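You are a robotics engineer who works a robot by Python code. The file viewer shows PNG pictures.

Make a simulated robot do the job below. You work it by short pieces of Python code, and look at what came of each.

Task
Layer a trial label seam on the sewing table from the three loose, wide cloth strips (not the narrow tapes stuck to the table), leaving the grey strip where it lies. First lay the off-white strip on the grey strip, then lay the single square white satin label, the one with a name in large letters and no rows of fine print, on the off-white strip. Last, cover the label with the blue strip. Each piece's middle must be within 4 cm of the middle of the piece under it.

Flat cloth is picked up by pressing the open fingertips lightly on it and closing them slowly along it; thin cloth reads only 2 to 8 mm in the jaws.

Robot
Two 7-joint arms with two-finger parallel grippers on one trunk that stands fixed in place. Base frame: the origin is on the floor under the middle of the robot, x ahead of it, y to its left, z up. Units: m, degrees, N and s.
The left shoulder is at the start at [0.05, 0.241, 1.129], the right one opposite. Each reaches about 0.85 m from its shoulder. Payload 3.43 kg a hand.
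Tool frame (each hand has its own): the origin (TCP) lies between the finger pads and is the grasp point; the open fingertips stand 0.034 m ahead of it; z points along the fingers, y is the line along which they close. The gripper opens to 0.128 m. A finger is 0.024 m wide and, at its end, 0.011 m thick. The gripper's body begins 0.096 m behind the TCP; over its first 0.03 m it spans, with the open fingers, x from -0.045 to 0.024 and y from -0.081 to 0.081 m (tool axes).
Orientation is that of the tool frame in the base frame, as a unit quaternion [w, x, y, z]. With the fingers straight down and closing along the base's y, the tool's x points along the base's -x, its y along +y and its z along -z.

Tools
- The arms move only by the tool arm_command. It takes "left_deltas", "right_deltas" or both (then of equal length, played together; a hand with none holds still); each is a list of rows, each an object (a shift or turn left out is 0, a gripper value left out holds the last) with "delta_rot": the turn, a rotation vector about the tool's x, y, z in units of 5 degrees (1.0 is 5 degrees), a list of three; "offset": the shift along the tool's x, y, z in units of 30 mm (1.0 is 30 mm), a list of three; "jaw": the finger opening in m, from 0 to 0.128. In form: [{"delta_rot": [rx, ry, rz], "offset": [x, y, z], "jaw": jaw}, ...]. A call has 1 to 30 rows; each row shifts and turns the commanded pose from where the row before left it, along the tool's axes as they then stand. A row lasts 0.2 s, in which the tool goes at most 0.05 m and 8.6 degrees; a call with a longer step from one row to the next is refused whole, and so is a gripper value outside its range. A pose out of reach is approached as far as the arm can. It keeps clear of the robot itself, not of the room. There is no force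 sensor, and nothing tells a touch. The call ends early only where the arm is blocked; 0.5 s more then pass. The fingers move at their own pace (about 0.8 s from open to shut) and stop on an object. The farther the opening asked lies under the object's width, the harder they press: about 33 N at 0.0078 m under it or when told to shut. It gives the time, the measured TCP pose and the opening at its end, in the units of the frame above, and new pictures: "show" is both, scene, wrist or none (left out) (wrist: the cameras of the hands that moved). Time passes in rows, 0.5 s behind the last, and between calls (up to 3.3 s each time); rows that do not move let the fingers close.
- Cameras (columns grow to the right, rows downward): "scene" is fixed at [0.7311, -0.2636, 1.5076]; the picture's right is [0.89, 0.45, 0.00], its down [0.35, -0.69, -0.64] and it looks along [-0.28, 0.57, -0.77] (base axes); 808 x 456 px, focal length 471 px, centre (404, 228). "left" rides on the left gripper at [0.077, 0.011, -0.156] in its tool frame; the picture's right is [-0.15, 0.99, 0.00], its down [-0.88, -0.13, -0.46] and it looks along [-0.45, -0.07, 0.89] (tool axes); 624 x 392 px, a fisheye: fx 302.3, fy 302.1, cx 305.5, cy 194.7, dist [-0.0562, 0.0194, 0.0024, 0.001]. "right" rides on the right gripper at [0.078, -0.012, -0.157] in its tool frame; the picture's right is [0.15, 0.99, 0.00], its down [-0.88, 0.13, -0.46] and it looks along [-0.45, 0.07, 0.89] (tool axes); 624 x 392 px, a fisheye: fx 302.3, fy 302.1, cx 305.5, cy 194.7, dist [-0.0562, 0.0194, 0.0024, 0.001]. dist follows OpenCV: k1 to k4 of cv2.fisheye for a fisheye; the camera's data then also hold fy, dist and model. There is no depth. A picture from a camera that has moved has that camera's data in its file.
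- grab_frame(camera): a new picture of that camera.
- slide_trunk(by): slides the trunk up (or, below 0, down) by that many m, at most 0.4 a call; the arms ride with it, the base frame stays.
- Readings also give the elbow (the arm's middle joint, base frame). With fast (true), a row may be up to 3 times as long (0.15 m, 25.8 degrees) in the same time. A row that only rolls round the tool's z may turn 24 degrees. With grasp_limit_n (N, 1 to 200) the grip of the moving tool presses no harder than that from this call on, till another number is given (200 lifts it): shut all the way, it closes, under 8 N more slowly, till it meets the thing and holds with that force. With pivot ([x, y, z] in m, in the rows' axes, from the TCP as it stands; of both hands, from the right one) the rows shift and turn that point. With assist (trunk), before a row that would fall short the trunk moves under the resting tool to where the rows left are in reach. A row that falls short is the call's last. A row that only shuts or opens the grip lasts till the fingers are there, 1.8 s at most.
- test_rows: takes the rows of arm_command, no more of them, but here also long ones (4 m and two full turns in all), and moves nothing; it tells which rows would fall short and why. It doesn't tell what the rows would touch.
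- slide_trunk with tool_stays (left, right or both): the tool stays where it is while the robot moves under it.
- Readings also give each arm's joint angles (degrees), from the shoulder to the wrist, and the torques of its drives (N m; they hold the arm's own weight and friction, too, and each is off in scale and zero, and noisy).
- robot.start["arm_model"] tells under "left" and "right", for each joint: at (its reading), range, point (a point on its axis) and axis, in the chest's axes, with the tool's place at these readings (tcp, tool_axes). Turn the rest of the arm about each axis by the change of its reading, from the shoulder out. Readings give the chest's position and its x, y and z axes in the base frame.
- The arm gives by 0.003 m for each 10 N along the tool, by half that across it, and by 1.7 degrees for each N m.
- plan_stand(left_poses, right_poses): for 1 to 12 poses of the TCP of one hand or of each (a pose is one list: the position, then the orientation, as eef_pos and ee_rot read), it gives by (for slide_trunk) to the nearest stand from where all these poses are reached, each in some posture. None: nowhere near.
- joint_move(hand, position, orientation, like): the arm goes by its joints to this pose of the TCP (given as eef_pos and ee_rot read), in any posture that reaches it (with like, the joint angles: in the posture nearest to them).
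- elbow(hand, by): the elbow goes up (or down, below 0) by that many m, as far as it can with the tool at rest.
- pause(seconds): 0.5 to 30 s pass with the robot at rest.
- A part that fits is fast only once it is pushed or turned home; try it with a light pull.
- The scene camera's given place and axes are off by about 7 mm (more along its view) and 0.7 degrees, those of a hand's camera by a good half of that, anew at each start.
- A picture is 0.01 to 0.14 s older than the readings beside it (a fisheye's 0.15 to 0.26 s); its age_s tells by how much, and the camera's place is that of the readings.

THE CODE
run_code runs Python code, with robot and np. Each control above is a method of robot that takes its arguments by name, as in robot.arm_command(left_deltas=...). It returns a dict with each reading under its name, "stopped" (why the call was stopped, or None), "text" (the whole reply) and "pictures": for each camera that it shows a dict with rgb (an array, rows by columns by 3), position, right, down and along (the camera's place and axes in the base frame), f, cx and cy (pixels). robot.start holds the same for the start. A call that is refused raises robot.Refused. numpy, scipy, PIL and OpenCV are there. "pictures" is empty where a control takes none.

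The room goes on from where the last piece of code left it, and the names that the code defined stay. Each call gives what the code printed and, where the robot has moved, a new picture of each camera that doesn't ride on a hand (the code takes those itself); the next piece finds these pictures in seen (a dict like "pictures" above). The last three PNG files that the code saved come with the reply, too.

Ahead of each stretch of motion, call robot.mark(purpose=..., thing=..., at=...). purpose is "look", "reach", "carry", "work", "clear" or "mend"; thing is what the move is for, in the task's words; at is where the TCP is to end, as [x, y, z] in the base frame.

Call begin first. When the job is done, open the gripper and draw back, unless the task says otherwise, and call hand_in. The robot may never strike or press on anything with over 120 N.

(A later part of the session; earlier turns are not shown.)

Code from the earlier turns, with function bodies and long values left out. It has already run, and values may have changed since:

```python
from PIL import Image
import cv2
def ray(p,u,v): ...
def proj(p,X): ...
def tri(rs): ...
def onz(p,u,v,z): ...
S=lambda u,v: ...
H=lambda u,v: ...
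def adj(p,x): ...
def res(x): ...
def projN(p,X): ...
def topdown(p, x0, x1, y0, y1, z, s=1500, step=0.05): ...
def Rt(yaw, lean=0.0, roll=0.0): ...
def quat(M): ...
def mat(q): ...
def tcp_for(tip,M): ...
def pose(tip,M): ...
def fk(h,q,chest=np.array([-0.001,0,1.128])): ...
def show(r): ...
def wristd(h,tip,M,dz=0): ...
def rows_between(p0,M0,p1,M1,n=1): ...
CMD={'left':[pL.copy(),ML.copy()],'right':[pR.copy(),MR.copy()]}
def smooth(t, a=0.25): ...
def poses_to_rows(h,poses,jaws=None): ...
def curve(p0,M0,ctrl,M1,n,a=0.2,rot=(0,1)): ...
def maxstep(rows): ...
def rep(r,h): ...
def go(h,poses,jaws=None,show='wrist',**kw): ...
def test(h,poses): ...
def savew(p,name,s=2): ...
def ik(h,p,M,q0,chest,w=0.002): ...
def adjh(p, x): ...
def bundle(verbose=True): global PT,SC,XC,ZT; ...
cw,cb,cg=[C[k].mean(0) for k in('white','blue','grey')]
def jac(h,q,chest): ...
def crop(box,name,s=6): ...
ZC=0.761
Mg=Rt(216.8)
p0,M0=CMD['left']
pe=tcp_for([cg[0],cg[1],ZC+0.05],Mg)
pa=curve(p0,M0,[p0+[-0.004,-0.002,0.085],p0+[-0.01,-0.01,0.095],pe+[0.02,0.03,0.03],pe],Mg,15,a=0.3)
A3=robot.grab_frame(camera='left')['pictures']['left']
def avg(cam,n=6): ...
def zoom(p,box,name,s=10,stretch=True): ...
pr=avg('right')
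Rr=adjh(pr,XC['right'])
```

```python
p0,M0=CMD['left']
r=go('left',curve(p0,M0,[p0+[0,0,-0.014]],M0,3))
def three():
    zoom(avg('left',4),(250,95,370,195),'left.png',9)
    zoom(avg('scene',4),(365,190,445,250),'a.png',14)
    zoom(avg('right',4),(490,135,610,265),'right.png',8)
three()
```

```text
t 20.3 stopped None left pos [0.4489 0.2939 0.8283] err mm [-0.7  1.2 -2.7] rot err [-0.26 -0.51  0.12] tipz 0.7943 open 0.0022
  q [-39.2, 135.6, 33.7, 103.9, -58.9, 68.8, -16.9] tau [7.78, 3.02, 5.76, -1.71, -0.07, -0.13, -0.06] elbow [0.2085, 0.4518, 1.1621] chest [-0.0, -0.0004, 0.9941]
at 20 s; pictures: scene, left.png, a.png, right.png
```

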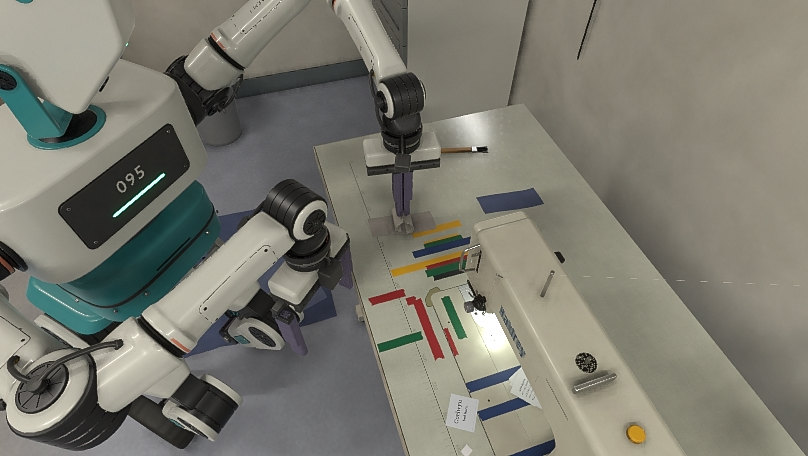

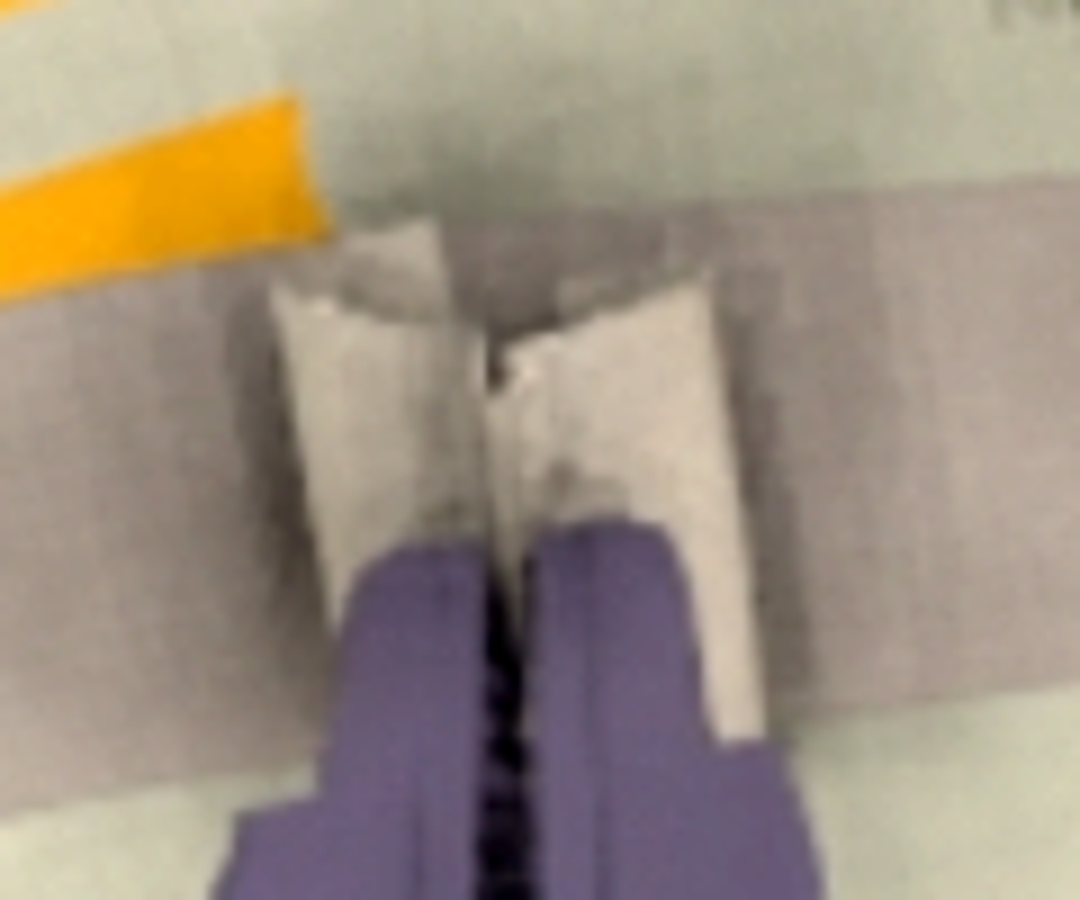

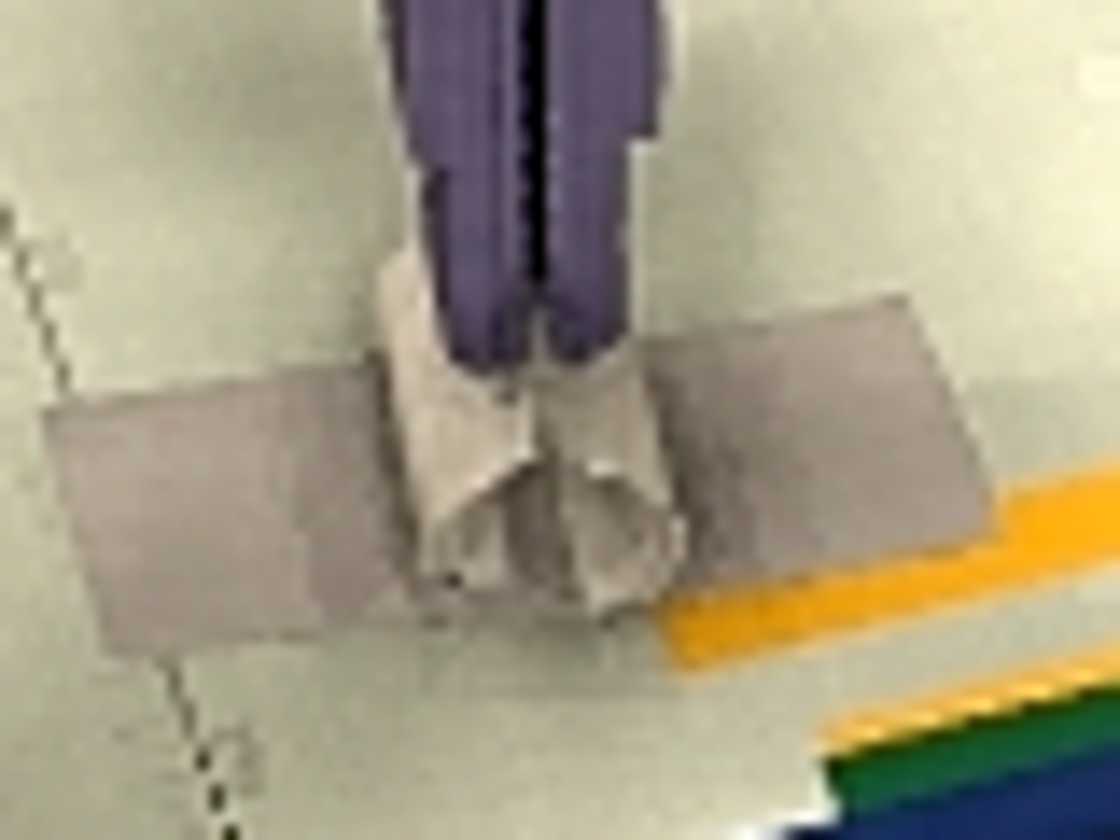

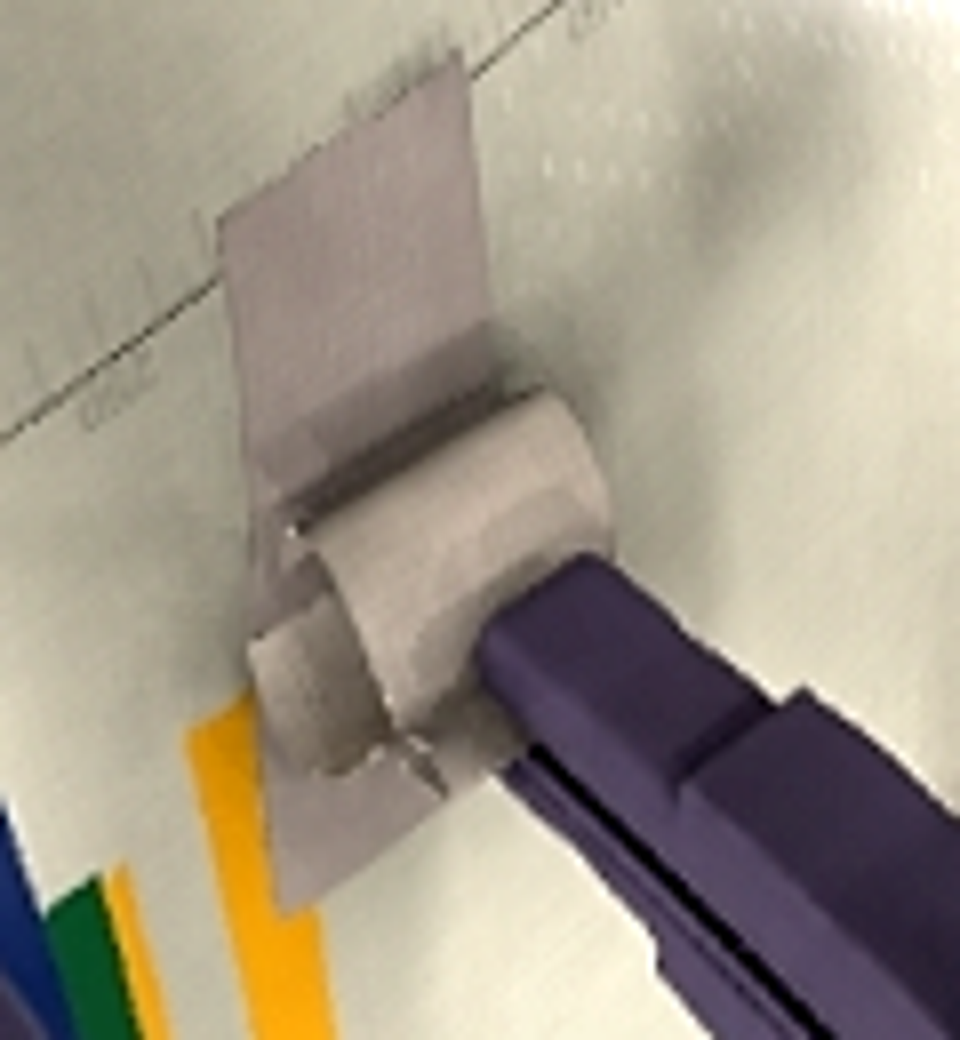

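```python
def planeview(p,o,ex,ez,w,h,s):
    a=(np.arange(int(w*s))/s-w/2);b=h-0.01-np.arange(int(h*s))/s
    A,B=np.meshgrid(a,b);X=o+A[...,None]*ex+B[...,None]*ez
    u,v=projN(p,X);im=cv2.remap(np.ascontiguousarray(p['rgb']),u.astype('f4'),v.astype('f4'),cv2.INTER_CUBIC).astype(float)
    lo,hi=np.percentile(im,0.5),np.percentile(im,99.8);im=(np.clip((im-lo)/(hi-lo),0,1)*255).astype('u1')
    for x in np.arange(-0.04,0.041,0.01):
        for z in np.arange(0,h-0.01,0.01): cv2.drawMarker(im,(int((x+w/2)*s),int((h-0.01-z)*s)),(255,0,0),cv2.MARKER_CROSS,7)
    return im
o=np.array([0.4489,0.2939,0.759])+0.024*Mg[:,0]
ims=[planeview(adjh(avg(c,6),XC[c]),o,-Mg[:,1],np.array([0,0,1.]),0.08,0.07,8000) for c in('scene','right')]
Image.fromarray(np.hstack(ims)).save('a.png')
import os;print(os.cpu_count())
try:
    import numba;print('numba')
except Exception as e:print(e)
```

```text
2
No module named 'numba'
at 20 s; pictures: a.png
```

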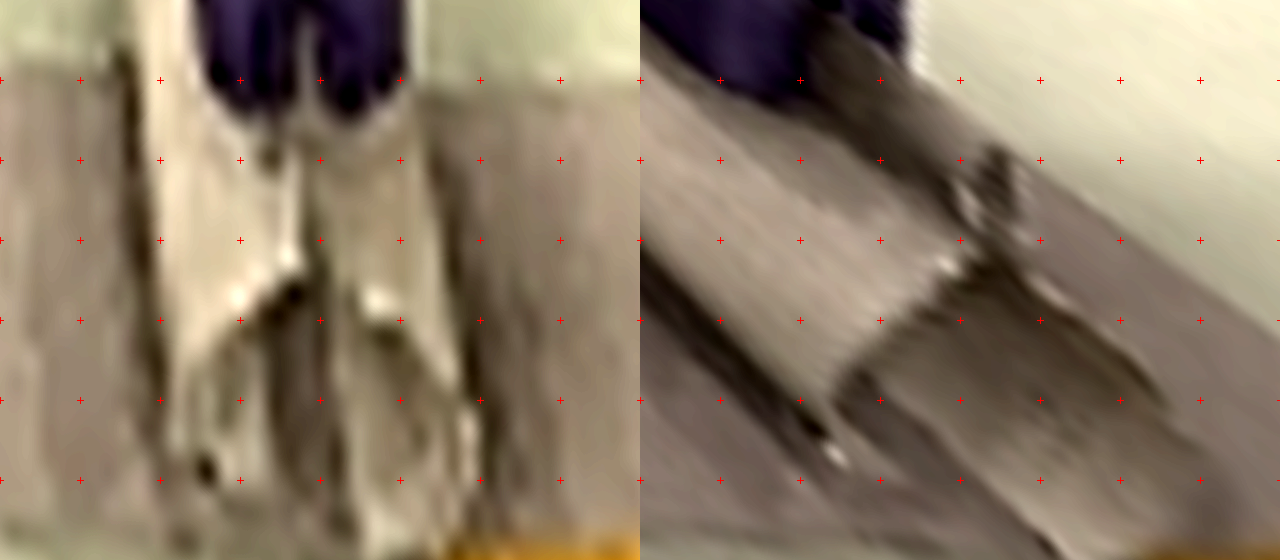

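```python
import time
def sim(Lg,mu,traj,T,trel,snaps,N=13,L=0.13,ic=6,dt=2.5e-4,damp=3.):
    B=len(Lg);l=L/(N-1);kb=(9.81*Lg**3/l**2)[:,None]
    x=np.zeros((B,N,2));p=traj(0)
    idx=np.arange(N)-ic
    x[:,:,0]=p[0]+np.sign(idx)*(0.001+0.0005*np.abs(idx));x[:,:,1]=p[1]+l-np.abs(idx)*l
    v=np.zeros_like(x);out=[];off=np.array([[-0.0012,0],[0,l],[0.0012,0]])
    sn=[int(s/dt) for s in snaps]
    for it in range(int(T/dt)+1):
        t=it*dt
        e=x[:,1:]-x[:,:-1];n=np.linalg.norm(e,axis=2);u=e/n[...,None];nn=np.stack([-u[...,1],u[...,0]],-1)
        dv=v[:,1:]-v[:,:-1]
        fe=(2e6*(n-l)+300*(dv*u).sum(-1))[...,None]*u
        th=np.arctan2(u[:,:-1,0]*u[:,1:,1]-u[:,:-1,1]*u[:,1:,0],(u[:,:-1]*u[:,1:]).sum(-1))
        w=(dv*nn).sum(-1)/n
        m=kb*(th+0.002*(w[:,1:]-w[:,:-1]));tq=np.zeros((B,N-1));tq[:,1:]+=m;tq[:,:-1]-=m
        fe=fe+(tq/n)[...,None]*nn
        f=np.zeros_like(x);f[:,:-1]+=fe;f[:,1:]-=fe;f[...,1]-=9.81
        v+=dt*(f-damp*v)
        jn=np.maximum(0,-(v[...,1]+x[...,1]/dt));v[...,1]+=jn
        v[...,0]-=np.clip(v[...,0],-mu[:,None]*jn,mu[:,None]*jn)
        x+=dt*v
        if t<trel:
            x[:,ic-1:ic+2]=traj(t)+off;v[:,ic-1:ic+2]=0
        if it in sn: out.append(x.copy())
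    return np.array(out)
def draw(o,labels,name,s=1300,W=200,Hh=110):
    im=np.full((Hh*o.shape[1],W*o.shape[0],3),255,'u1')
    for j in range(o.shape[1]):
        cv2.putText(im,labels[j],(2,Hh*j+12),0,.4,(255,0,0))
        for i in range(o.shape[0]):
            q=np.c_[W*i+W/2+o[i,j,:,0]*s,Hh*j+Hh-8-o[i,j,:,1]*s]
            cv2.polylines(im,[q.round().astype('i4')],False,(0,0,0),1,cv2.LINE_AA)
    Image.fromarray(im).save(name)
def lin(ts,ps):
    ps=np.array(ps);return lambda t:np.array([np.interp(t,ts,ps[:,0]),np.interp(t,ts,ps[:,1])])
Lg=np.repeat([0.006,0.009,0.012,0.016,0.022],2);mu=np.tile([0.4,1.0],5);lab=['%.3f %.1f'%a for a in zip(Lg,mu)]
t0=time.time()
o=sim(Lg,mu,lin([0,.3,.8],[[0,.056],[0,.056],[0,.035]]),1.6,1.0,[0.3,0.95,1.05,1.1,1.6]);draw(o,lab,'a.png')
o=sim(Lg,mu,lin([0,.3,.8,1.1,1.8],[[-.045,.056],[-.045,.056],[-.045,.035],[-.03,.035],[0,.006]]),2.6,1.9,[1.1,1.85,1.95,2.05,2.6]);draw(o,lab,'b.png')
print(time.time()-t0)
```

```text
2.584434986114502
at 20 s; pictures: a.png, b.png
```

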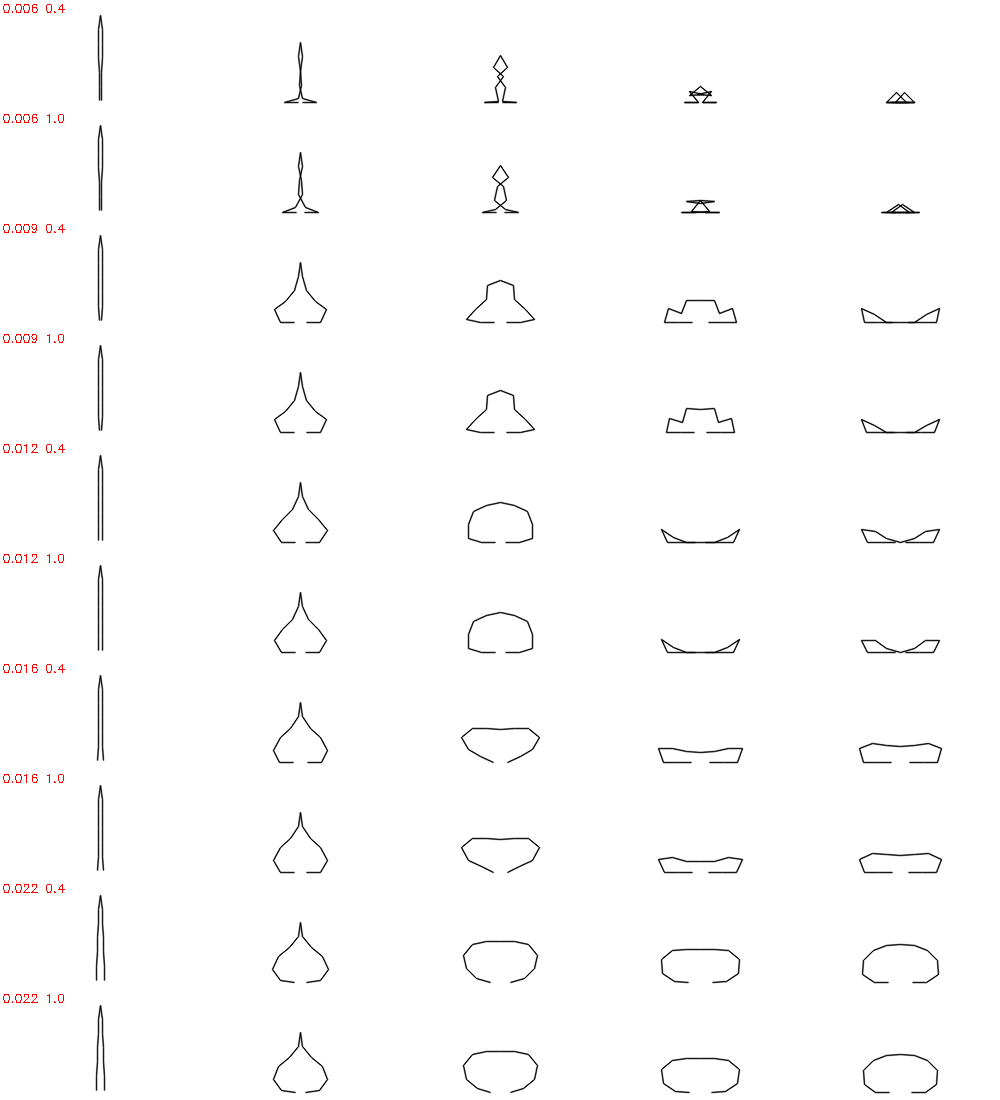

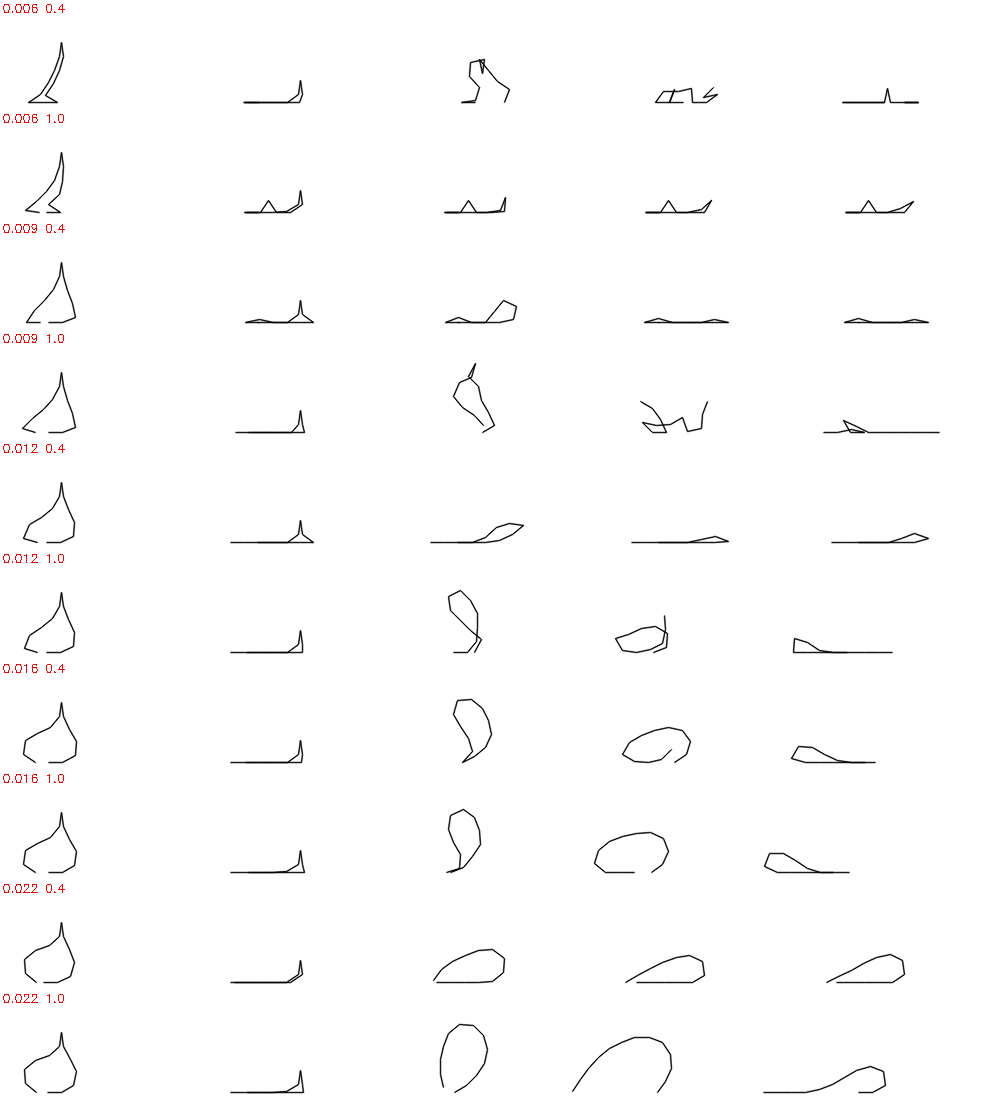

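```python
def sim2(Lg,mu,ts,way,snaps,trel=99,N=13,L=0.13,ic=6,dt=2.5e-4,damp=6.):
    # way: (B,K,3) x,h,tilt at the times ts
    B=len(Lg);l=L/(N-1);kb=(9.81*Lg**3/l**2)[:,None];ts=np.array(ts)
    def tr(t):
        k=min(np.searchsorted(ts,t,'right')-1,len(ts)-2);f=min((t-ts[k])/(ts[k+1]-ts[k]),1);return way[:,k]*(1-f)+way[:,k+1]*f
    x=np.zeros((B,N,2));p=tr(0);idx=np.arange(N)-ic
    x[:,:,0]=p[:,:1]+np.sign(idx)*(0.001+0.0006*np.abs(idx));x[:,:,1]=p[:,1:2]+l-np.abs(idx)*l
    v=np.zeros_like(x);out=[];off=np.array([[-0.0016,0],[0,np.sqrt(l*l-0.0016**2)],[0.0016,0]]);sn=[int(s/dt) for s in snaps]
    for it in range(max(sn)+1):
        t=it*dt
        e=x[:,1:]-x[:,:-1];n=np.sqrt((e*e).sum(-1));u=e/n[...,None];nn=np.stack([-u[...,1],u[...,0]],-1)
        dv=v[:,1:]-v[:,:-1]
        fe=(2e6*(n-l)+300*(dv*u).sum(-1))[...,None]*u
        th=np.arctan2(u[:,:-1,0]*u[:,1:,1]-u[:,:-1,1]*u[:,1:,0],(u[:,:-1]*u[:,1:]).sum(-1))
        w=(dv*nn).sum(-1)/n
        m=kb*(th+0.005*(w[:,1:]-w[:,:-1]));tq=np.zeros((B,N-1));tq[:,1:]+=m;tq[:,:-1]-=m
        fe=fe+(tq/n)[...,None]*nn
        f=np.zeros_like(x);f[:,:-1]+=fe;f[:,1:]-=fe;f[...,1]-=9.81
        v+=dt*(f-damp*v)
        jn=np.maximum(0,-(v[...,1]+x[...,1]/dt));v[...,1]+=jn
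        v[...,0]-=np.clip(v[...,0],-mu[:,None]*jn,mu[:,None]*jn)
        x+=dt*v
        if t<trel:
            p=tr(t);c,s=np.cos(p[:,2:]),np.sin(p[:,2:])
            x[:,ic-1:ic+2,0]=p[:,:1]+c*off[:,0]-s*off[:,1];x[:,ic-1:ic+2,1]=p[:,1:2]+s*off[:,0]+c*off[:,1];v[:,ic-1:ic+2]=0
        if it in sn: out.append(x.copy())
    return np.array(out)
import itertools
par=list(itertools.product([0.009,0.012,0.016,0.022],[0.4,0.7,1.0]))
man=list(itertools.product([0.035,0.025,0.015],[0.015,0.022,0.03,0.037,0.045],[0.025,0.015,0.006],[0.0]))
cs=list(itertools.product(man,par))
way=np.array([[[0,.056,0],[0,.056,0],[0,.035,0],[d,h,tl],[d-0.01,h2,0],[-0.055,h2,0],[-0.055,0.002,0]] for (h,d,h2,tl),_ in cs])
t0=time.time()
o=sim2(np.array([c[1][0] for c in cs]),np.array([c[1][1] for c in cs]),[0,.2,.6,1.4,1.8,2.8,3.2],way,[1.4,1.8,2.3,2.8,3.2]);print(time.time()-t0)
span=(o[-1,:,-1,0]-o[-1,:,0,0]).reshape(len(man),len(par))
print(par)
for m,s in zip(man,span):print(m,(s*1000).round().astype(int))
```

```text
23.828272581100464
[(0.009, 0.4), (0.009, 0.7), (0.009, 1.0), (0.012, 0.4), (0.012, 0.7), (0.012, 1.0), (0.016, 0.4), (0.016, 0.7), (0.016, 1.0), (0.022, 0.4), (0.022, 0.7), (0.022, 1.0)]
(0.035, 0.015, 0.025, 0.0) [ -19    1    4   41    4    4   14    4    4 -105   15    4]
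(0.035, 0.015, 0.015, 0.0) [   3   21    3    3    3    5    3    3    3 -105    3    3]
(0.035, 0.015, 0.006, 0.0) [ 26   3  31  24  24  24  24  24  24 -84  24   3]
(0.035, 0.022, 0.025, 0.0) [  -8    3    3   35    4    4   14    4    4 -105   15    5]
(0.035, 0.022, 0.015, 0.0) [   3   34    9    3   14   10    3    3    3 -105    3    3]
(0.035, 0.022, 0.006, 0.0) [  2 -16   3  24  24  24  24  24  24 -84  24   3]
(0.035, 0.03, 0.025, 0.0) [ 3 -2  3 33  3  3 13  4  4  3 15  4]
(0.035, 0.03, 0.015, 0.0) [ 3 13 23  3  3 10  3  3  3  3  3  3]
(0.035, 0.03, 0.006, 0.0) [  2  25 -39   3   3   3  90   3   3   3  24   3]
(0.035, 0.037, 0.025, 0.0) [10 11  4 35  4  3 14  7  4  3 15  4]
(0.035, 0.037, 0.015, 0.0) [ 3  3 14  3  3  9  3  3  3  3  3  3]
(0.035, 0.037, 0.006, 0.0) [  2  25 -20   3   3   3   3   3   3   3   3   3]
(0.035, 0.045, 0.025, 0.0) [  9   3   3 -30  -4   4  14  21   4   3  15   5]
(0.035, 0.045, 0.015, 0.0) [ 3 19  5  3  3  8  3  3  3  3  3  3]
(0.035, 0.045, 0.006, 0.0) [2 3 3 3 3 3 3 3 3 3 3 3]
(0.025, 0.015, 0.025, 0.0) [-19   0  14  41   4   4  14   4   4   3  15   4]
(0.025, 0.015, 0.015, 0.0) [ 3 19  3  3  3  5  3  3  3  3  3  3]
(0.025, 0.015, 0.006, 0.0) [  5  25 -39  24  24  24  24  24  24  24  24   3]
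(0.025, 0.022, 0.025, 0.0) [-15   4   3  35   4   4  14   4   4   3  15   5]
(0.025, 0.022, 0.015, 0.0) [ 3 -5 14  3 14 10  3  3  3  3  3  3]
(0.025, 0.022, 0.006, 0.0) [-18 -16  26  24  24  24  24  24  24  24  24   3]
(0.025, 0.03, 0.025, 0.0) [ 10   2   4 -17  13   4  14   4   4   3  15   4]
(0.025, 0.03, 0.015, 0.0) [ 3  8  7  3 20  4  3  3  3  3  3  3]
(0.025, 0.03, 0.006, 0.0) [-19  25 -16   3   3   3  24  24  24   3  24   3]
(0.025, 0.037, 0.025, 0.0) [  3  -3  10 -34  -1   4  16  15   4   3  18   4]
(0.025, 0.037, 0.015, 0.0) [ 3 19 -2 26  3  4  3  3  3  3  3  3]
(0.025, 0.037, 0.006, 0.0) [-19  25   3  90   3   3   3   3   3   3  90   3]
(0.025, 0.045, 0.025, 0.0) [ 8  8 16 28 21  4 32  4  4  3 15  4]
(0.025, 0.045, 0.015, 0.0) [  3   8  -5   3   3   5 111   3   3   3   3   3]
(0.025, 0.045, 0.006, 0.0) [-19   5   3   3   3   3  24  90   3   3   3   3]
(0.015, 0.015, 0.025, 0.0) [ 3  7  3 42  4  4 14  4  4  3 15  4]
(0.015, 0.015, 0.015, 0.0) [-15  23  36   3   3   5   3   3   3   3   3   3]
(0.015, 0.015, 0.006, 0.0) [  4   3 -16  24  24  24  24  24  24  24  24   3]
(0.015, 0.022, 0.025, 0.0) [-13   4  14  35   4   4  14   4   4   3  15   5]
(0.015, 0.022, 0.015, 0.0) [ 3 35 15  3 14 10  3  3  3  3  3  3]
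(0.015, 0.022, 0.006, 0.0) [ 24 -16  26  24  24  24  24  24  24  24  24   3]
(0.015, 0.03, 0.025, 0.0) [ 10   4  12  23   3   3  13   4   4 111  15   4]
(0.015, 0.03, 0.015, 0.0) [  3  14   8  61  13   4 111   3   3 111   3   3]
(0.015, 0.03, 0.006, 0.0) [-17   3  46   3   3   3 111  24  24 111  24   3]
(0.015, 0.037, 0.025, 0.0) [ 10   2   1 -28  -2   3  14   5   4   3  14   4]
(0.015, 0.037, 0.015, 0.0) [  3  13  -1   3  13  10 111   3   4   3   3   3]
(0.015, 0.037, 0.006, 0.0) [-41  23   3  90   3   3 111   3   3   3 111   3]
(0.015, 0.045, 0.025, 0.0) [  5 -15   2 -40   0  14  14  17   4   3  16   4]
(0.015, 0.045, 0.015, 0.0) [  3  31  -5  45  37  20 111   3   3   3   3   3]
(0.015, 0.045, 0.006, 0.0) [-40   5  46 -83   3   3   3   3   3   3  24   3]
at 20 s; pictures: none, as the robot has not moved
```

```python
par=list(itertools.product([0.010,0.013,0.016,0.021],[0.25,0.35,0.5]))
rng=np.random.default_rng(0)
lo=np.array([0.02,0.005,-0.8, 0.015,0.003,-0.8, 0.003,-0.8]);hi=np.array([0.06,0.035,0.8, 0.06,0.02,0.8, 0.03,0.8])
def evalm(Ms,snaps=[3.0]):
    way=np.array([[[0,.056,0],[0,.056,0],[0,.035,0],m[0:3],m[3:6],[-0.02,m[6],m[7]],[-0.06,m[6],m[7]],[-0.06,0.003,0]] for m in Ms for _ in par])
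    o=sim2(np.tile([p[0] for p in par],len(Ms)),np.tile([p[1] for p in par],len(Ms)),[0,.15,.5,1.3,1.6,2.3,2.7,3.0],way,snaps)
    return o,(o[-1,:,-1,0]-o[-1,:,0,0]).reshape(len(Ms),len(par))
Ms=lo+(hi-lo)*rng.random((120,8));t0=time.time()
o,sp=evalm(Ms);print(time.time()-t0);print(par)
sc_=(sp>0.1).sum(1)+sp.mean(1)
for i in np.argsort(-sc_)[:15]:print(Ms[i].round(3),(sp[i]*1000).round().astype(int))
```

```text
46.39704966545105
[(0.01, 0.25), (0.01, 0.35), (0.01, 0.5), (0.013, 0.25), (0.013, 0.35), (0.013, 0.5), (0.016, 0.25), (0.016, 0.35), (0.016, 0.5), (0.021, 0.25), (0.021, 0.35), (0.021, 0.5)]
[ 0.035  0.015  0.71   0.024  0.012 -0.762  0.007  0.613] [   4   43   22 -104  111    3 -104  111  111 -104  111  111]
[ 0.036  0.032 -0.731  0.052  0.01   0.528  0.003 -0.216] [ 47  66  24 -63 111 111 -63  24  90 -83  24 111]
[ 0.027  0.019  0.132  0.05   0.019  0.081  0.028 -0.262] [  42   16    3   13    3   -2 -104  110   -4 -104    3  111]
[ 0.048  0.011  0.755  0.045  0.012  0.546  0.016 -0.038] [   3   21   -2    3    3   12 -104  111    7 -104    3  111]
[ 0.05   0.018  0.141  0.021  0.015 -0.352  0.008  0.581] [   2    3   23    3    3    3 -104  111    3 -104    3  111]
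[ 0.041  0.017  0.464  0.036  0.015  0.106  0.029 -0.129] [  28    4    3  -18    3    3 -104  111    3 -104    3  110]
[ 0.047  0.034  0.681  0.049  0.018 -0.405  0.007  0.272] [   3    3    3    3    3    3 -104  111    3 -104    3  111]
[ 0.052  0.023 -0.493  0.02   0.012  0.505  0.009 -0.68 ] [   1    4    3    3    3    3 -104  111    3 -104    3  111]
[0.025 0.033 0.294 0.052 0.018 0.133 0.004 0.338] [   3    3    3    3    3    3 -104  111    3 -104    3  111]
[ 0.045  0.017  0.796  0.059  0.015  0.241  0.022 -0.178] [ -30   -2    4   14   19    5 -104  111    5 -104    3  111]
[ 0.043  0.035 -0.115  0.053  0.004  0.6    0.028 -0.381] [  -3   17    3  -12    3    3  -94  101    3 -104    3  110]
[ 0.025  0.014  0.138  0.04   0.017  0.097  0.011 -0.139] [   3    4   -9    3    3    3 -104  111    3 -104    3  111]
[ 0.056  0.019  0.408  0.037  0.015 -0.293  0.027 -0.375] [   5    5   -2   -1    3   -1 -104  111   -5 -104    3  111]
[ 0.056  0.02  -0.554  0.025  0.011  0.563  0.021 -0.361] [  -8    3    4  -44   22    5 -104  111    5 -104    3  110]
[ 0.025  0.012  0.49   0.035  0.018  0.163  0.024 -0.5  ] [  56    8   -2  -83  -20   11  -98  111    0 -104    3  111]
at 20 s; pictures: none, as the robot has not moved
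```

```python
par=list(itertools.product([0.010,0.013,0.016,0.021],[0.3,0.6]));lab=['%.3f %.1f'%a for a in par]
ts=[0,.15,.5,1.2,1.8,2.4,2.5]
for name,w in (('a.png',[[0,.056,0],[0,.056,0],[0,.033,0],[0.04,.030,0],[0.036,0.004,0],[0.015,0.003,0],[0.015,0.003,0]]),
               ('b.png',[[0,.056,0],[0,.056,0],[0,.033,0],[0.04,.022,-0.5],[0.036,0.004,-0.5],[0.015,0.003,-0.5],[0.015,0.003,-0.5]])):
    o=sim2(np.array([p[0] for p in par]),np.array([p[1] for p in par]),ts,np.array([w]*len(par)),[0.85,1.2,1.5,1.8,2.4,3.2],trel=2.5,damp=12.)
    draw(o,lab,name)
```

```text
at 20 s; pictures: a.png, b.png
```

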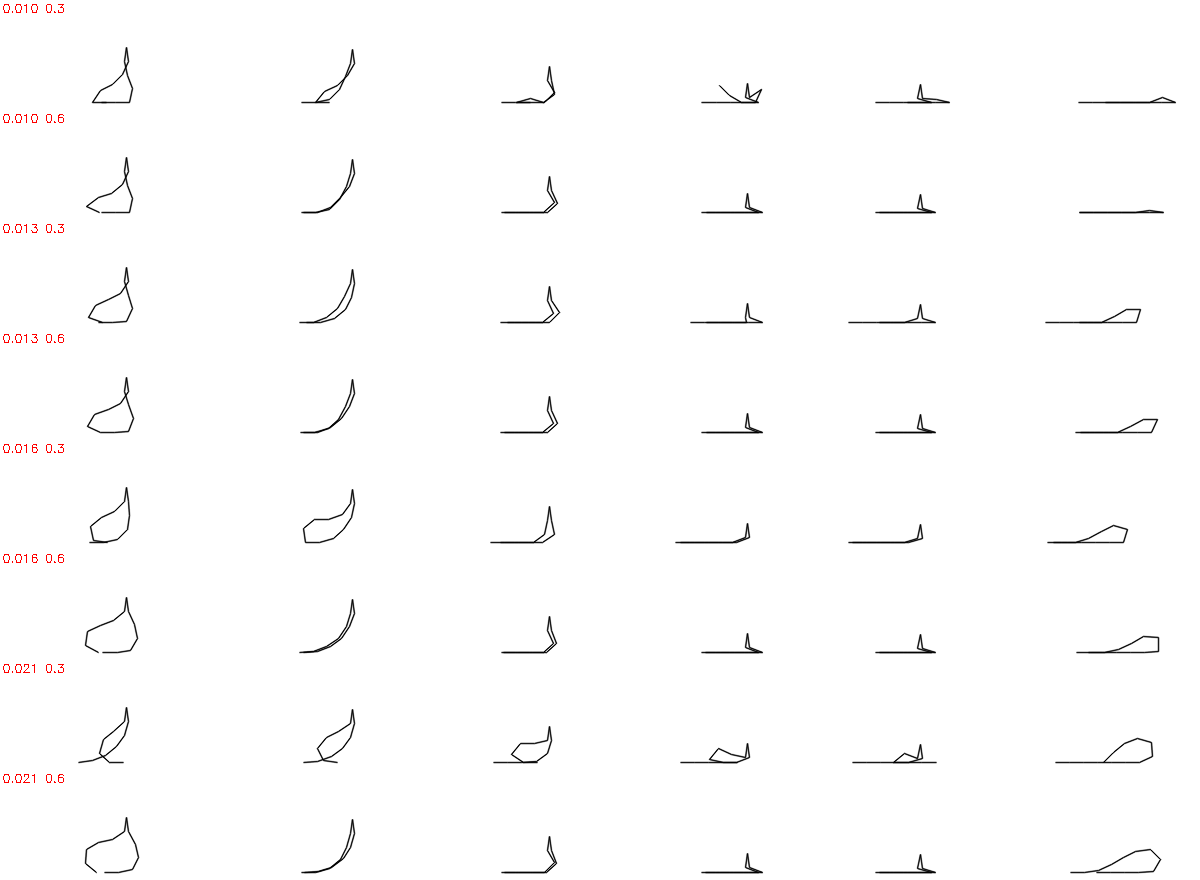

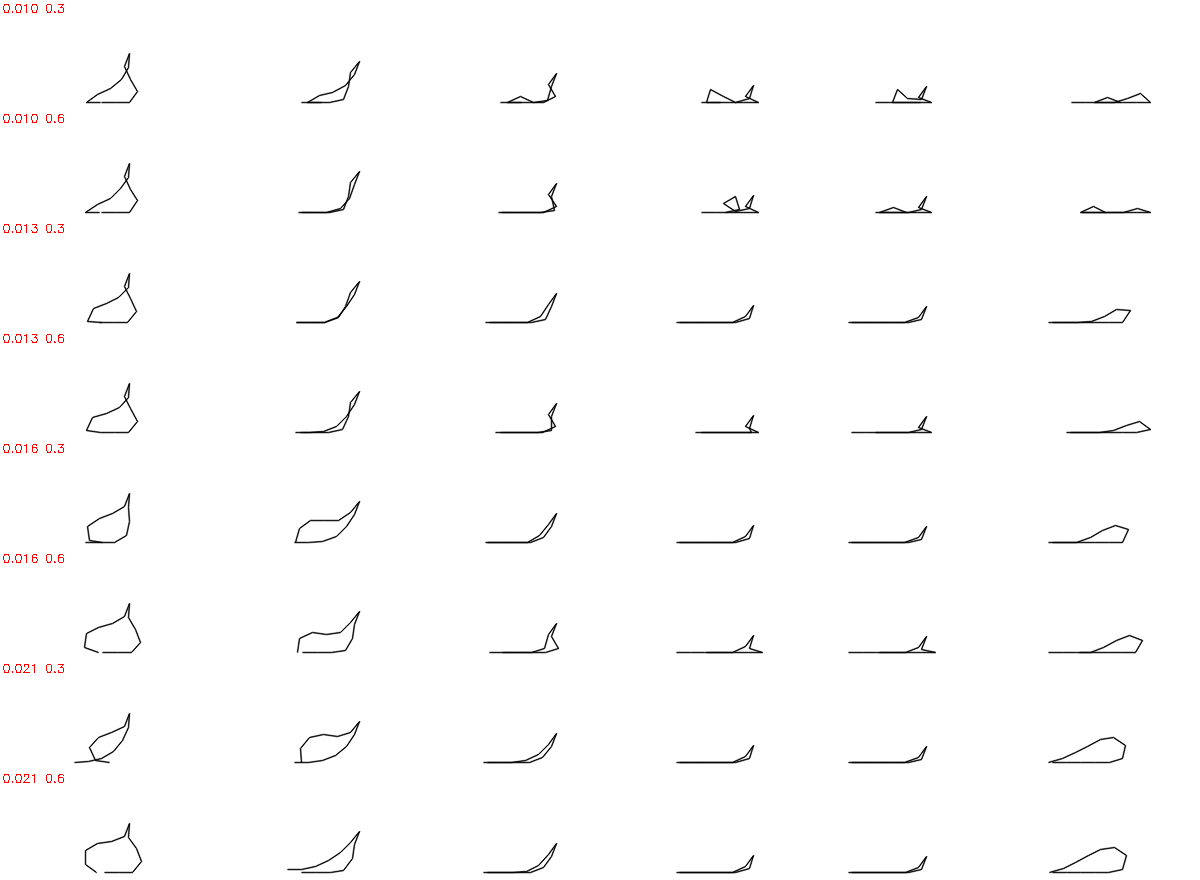

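```python
ts=[0,.15,.9,1.7,2.0,2.1]
for name,w in (('a.png',[[0,.056,0],[0,.056,0],[0,.012,0],[0.03,.006,0],[0.03,0.003,0],[0.03,0.003,0]]),
               ('b.png',[[0,.056,0],[0,.056,0],[0,.015,0],[0.04,.008,0],[0.04,0.003,0],[0.04,0.003,0]]),
               ('c.png',[[0,.056,0],[0,.056,0],[0,.015,0],[0.015,.01,0],[0.015,0.01,0],[0.015,0.01,0]])):
    o=sim2(np.array([p[0] for p in par]),np.array([p[1] for p in par]),ts,np.array([w]*len(par)),[0.9,1.3,1.7,2.05,2.9],trel=2.1,damp=15.)
    draw(o,lab,name)
```

```text
at 20 s; pictures: a.png, b.png, c.png
```

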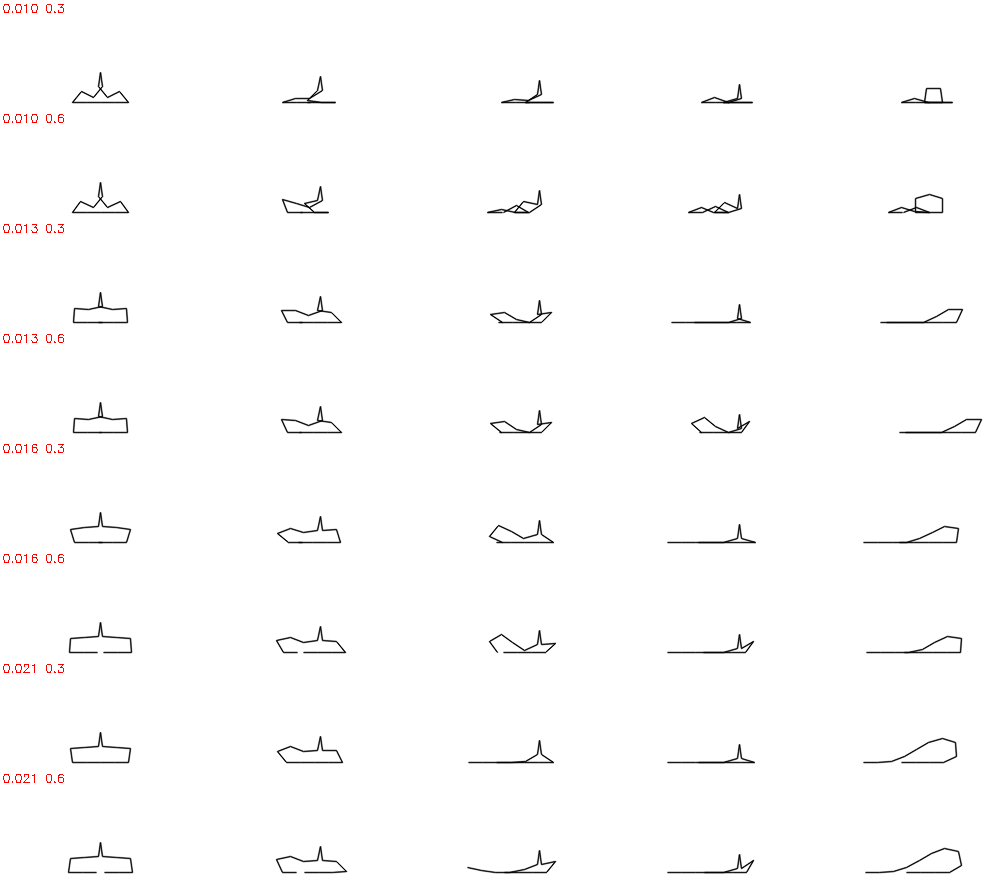

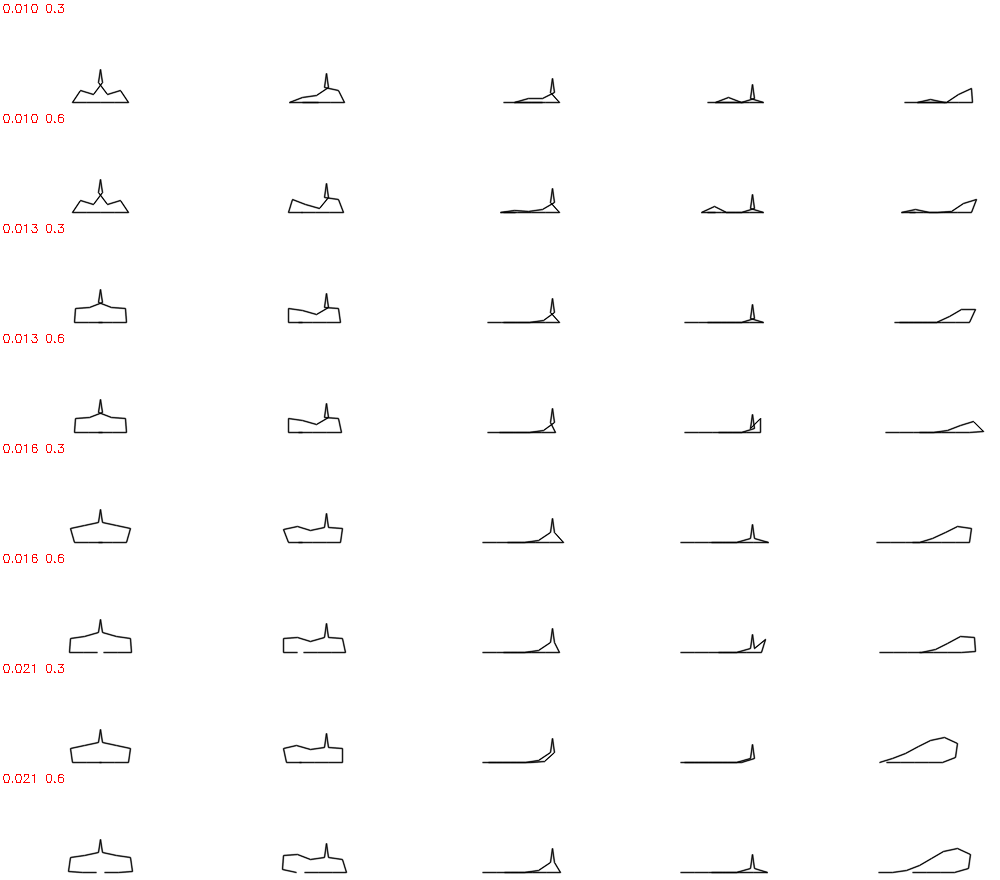

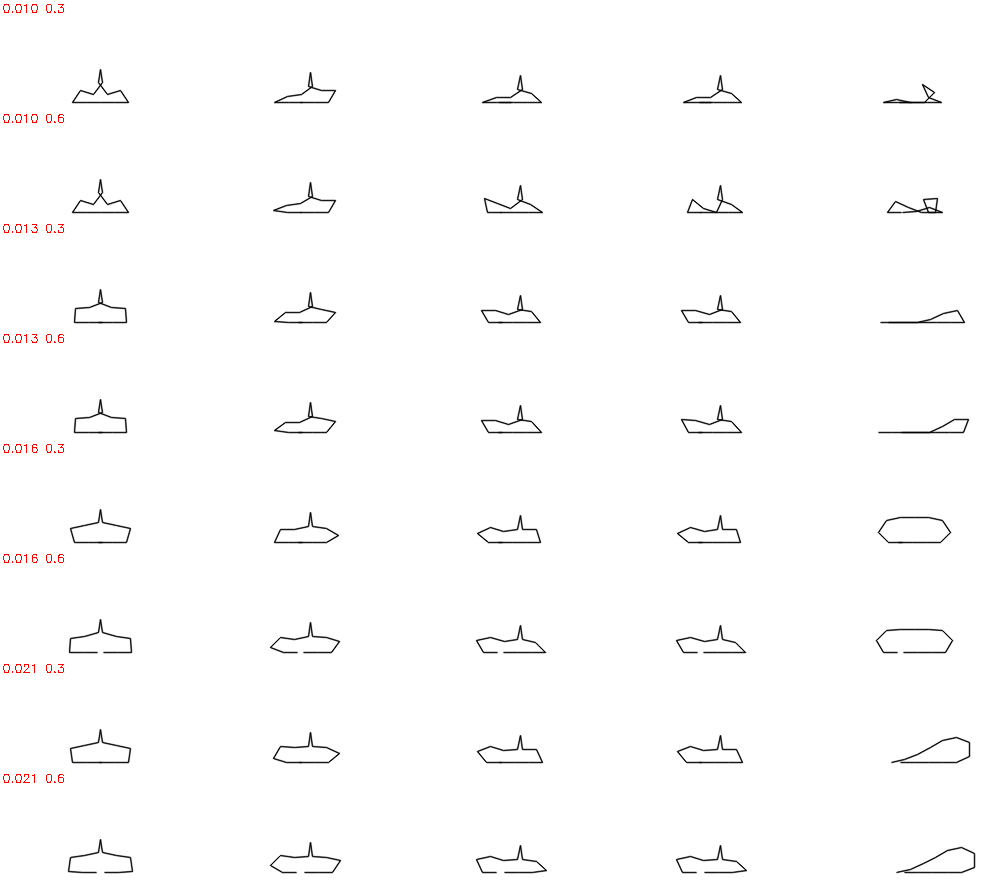

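```python
par=list(itertools.product([0.011,0.013,0.016,0.021],[0.3,0.5,0.9]))
lo=np.array([0.004, 0.02,0.003,-0.7, 0.003,-0.7]);hi=np.array([0.015, 0.045,0.009,0.7, 0.012,0.7])
def evalm(Ms,snaps=[3.4]):
    way=np.array([[[0,.056,0],[0,.056,0],[0,m[0],0],m[1:4],[m[1]-0.012,m[4],m[5]],[-0.06,m[4],m[5]],[-0.06,0.003,0]] for m in Ms for _ in par])
    o=sim2(np.tile([p[0] for p in par],len(Ms)),np.tile([p[1] for p in par],len(Ms)),[0,.1,.8,1.6,1.9,3.1,3.4],way,snaps,damp=10.)
    return o,(o[-1,:,-1,0]-o[-1,:,0,0]).reshape(len(Ms),len(par))
Ms=lo+(hi-lo)*rng.random((100,6));Ms[:30,[3,5]]=0;t0=time.time()
o,sp=evalm(Ms);print(time.time()-t0);print(par)
sc_=(sp>0.1).sum(1)+sp.mean(1)
for i in np.argsort(-sc_)[:20]:print(Ms[i].round(3),(sp[i]*1000).round().astype(int))
```

```text
51.466912508010864
[(0.011, 0.3), (0.011, 0.5), (0.011, 0.9), (0.013, 0.3), (0.013, 0.5), (0.013, 0.9), (0.016, 0.3), (0.016, 0.5), (0.016, 0.9), (0.021, 0.3), (0.021, 0.5), (0.021, 0.9)]
[0.005 0.03  0.004 0.    0.003 0.   ] [ 47  47 -18 -39 -18 -18 -43 111 -17 111 111 111]
[0.004 0.033 0.005 0.536 0.006 0.228] [  9   6 -17 -18 -17 -17  24 111  24  24 111 110]
[0.004 0.039 0.008 0.651 0.003 0.438] [  48   45    3  -18  -18 -104   24  111    3   24  111  110]
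[ 0.005  0.036  0.003 -0.627  0.003  0.102] [ 47  69  69 -39 -18  69 111  24 -18 111  24  24]
[ 0.005  0.026  0.003 -0.489  0.004 -0.177] [ 47  47 -17  48 -17 -17  24  24 -17 111 111  23]
[ 0.006  0.025  0.003  0.264  0.012 -0.572] [ 71   3   3   3   3   3   3   3   3 111 111   3]
[ 0.008  0.037  0.008 -0.348  0.012 -0.647] [111   3 -14   3  31   3   3   3   3   3   3 110]
[0.005 0.043 0.004 0.    0.012 0.   ] [ -9 -34  -5  42   3   3   3 111   3 111   3   3]
[0.01  0.035 0.008 0.114 0.005 0.658] [ 30 -17   3 -18 -18   3 -18 -18   3  24 111 110]
[0.012 0.033 0.007 0.292 0.005 0.597] [ 30 -18   3 -18 -18   3 -18 -17   3  24 111 110]
[ 0.009  0.025  0.005 -0.641  0.008 -0.106] [ 49 -18   3 -18 -17   3 -17 -17   3 111 111   3]
[0.01  0.044 0.008 0.626 0.005 0.469] [ 30 -39   3 -18 -17   3 -17 -17   3   3 111 110]
[ 0.009  0.04   0.007 -0.183  0.007  0.419] [ 30 -41 -18 -18 -17   3 -17 -17   3  24 111 110]
[0.005 0.027 0.003 0.    0.008 0.   ] [ 10 -18 -40 -18 -17   3 -63  24   3 111 111   3]
[ 0.011  0.025  0.005 -0.244  0.005  0.385] [  9 -18 -40 -18 -17 -17 -17 -17 -17 111 111  23]
[0.014 0.03  0.008 0.697 0.004 0.29 ] [  47   47    3  -18 -104  -54  -18 -104    3   24  111  110]
[ 0.004  0.03   0.006  0.046  0.009 -0.484] [  49  -17  -42 -104 -104    3  -84  111    3   24  111   90]
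[ 0.005  0.029  0.006  0.213  0.006 -0.352] [  48    6  -17  -39  -17  -17  -63 -104  -17   24  111  110]
[0.014 0.038 0.004 0.653 0.006 0.454] [  30   46  -40  -18  -17 -104  -17  -17 -104   24  111  110]
[0.012 0.027 0.006 0.396 0.009 0.459] [ -11  -41  -18    3  -35  -35 -104  -22    3  111  111    3]
at 20 s; pictures: none, as the robot has not moved
```

```python
ug=-Mg[:,1].copy();ng=-Mg[:,0].copy();print(ug,ng)
T0=cg+0.078*ng+0.035*ug;T0[2]=0.760
dz=np.array([0,0,0.0025])
pb=tcp_for(T0+[0,0,0.011],Mg)+dz;pe=tcp_for(T0+0.031*ug+[0,0,0.0055],Mg)+dz
robot.mark(purpose='mend',thing='off-white strip',at=[float(v) for v in pe])
p0,M0=CMD['left']
top=tcp_for(T0+[0,0,0.058],Mg)+dz
pa=curve(p0,M0,[p0+[0,0,0.05],p0+[0,0,0.04],top+[0,0,0.018],top+[0,0,0.012],top],Mg,8,a=0.3)
pa+=curve(top,Mg,[pb],Mg,6,a=0.2)+curve(pb,Mg,[pe],Mg,5,a=0.2)
print(np.array([p for p,_ in pa]).round(3))
test('left',pa)
r=go('left',pa)
def three(boxs=(365,170,465,250),boxl=(215,85,405,215)):
    zoom(avg('left',4),boxl,'left.png',6)
    zoom(avg('scene',4),boxs,'a.png',11)
    zoom(avg('right',4),(490,135,620,285),'right.png',7)
three()
```

```text
[ 0.80073137  0.5990236  -0.        ] [-0.5990236   0.80073137 -0.        ]
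[[0.45  0.293 0.836]
 [0.45  0.293 0.849]
 [0.447 0.303 0.867]
 [0.443 0.324 0.871]
 [0.438 0.345 0.87 ]
 [0.433 0.365 0.867]
 [0.431 0.376 0.859]
 [0.431 0.376 0.854]
 [0.431 0.376 0.85 ]
 [0.431 0.376 0.841]
 [0.431 0.376 0.831]
 [0.431 0.376 0.821]
 [0.431 0.376 0.812]
 [0.431 0.376 0.808]
 [0.434 0.378 0.807]
 [0.44  0.383 0.805]
 [0.446 0.388 0.804]
 [0.453 0.392 0.803]
 [0.456 0.395 0.802]]
(np.float64(0.0218), np.float64(0.0)) every row is in reach
t 24.4 stopped None left pos [0.4573 0.3958 0.7985] err mm [ 1.5  1.1 -3.5] rot err [-0.1  -0.2  -0.03] tipz 0.7645 open 0.0022
  q [-40.2, 125.2, 28.0, 96.6, -64.6, 70.6, -30.7] tau [7.65, 5.05, 6.61, -1.33, 0.03, -0.1, 0.0] elbow [0.1833, 0.4904, 1.1226] chest [-0.0, -0.0004, 0.9942]
at 24 s; pictures: scene, left.png, a.png, right.png
```

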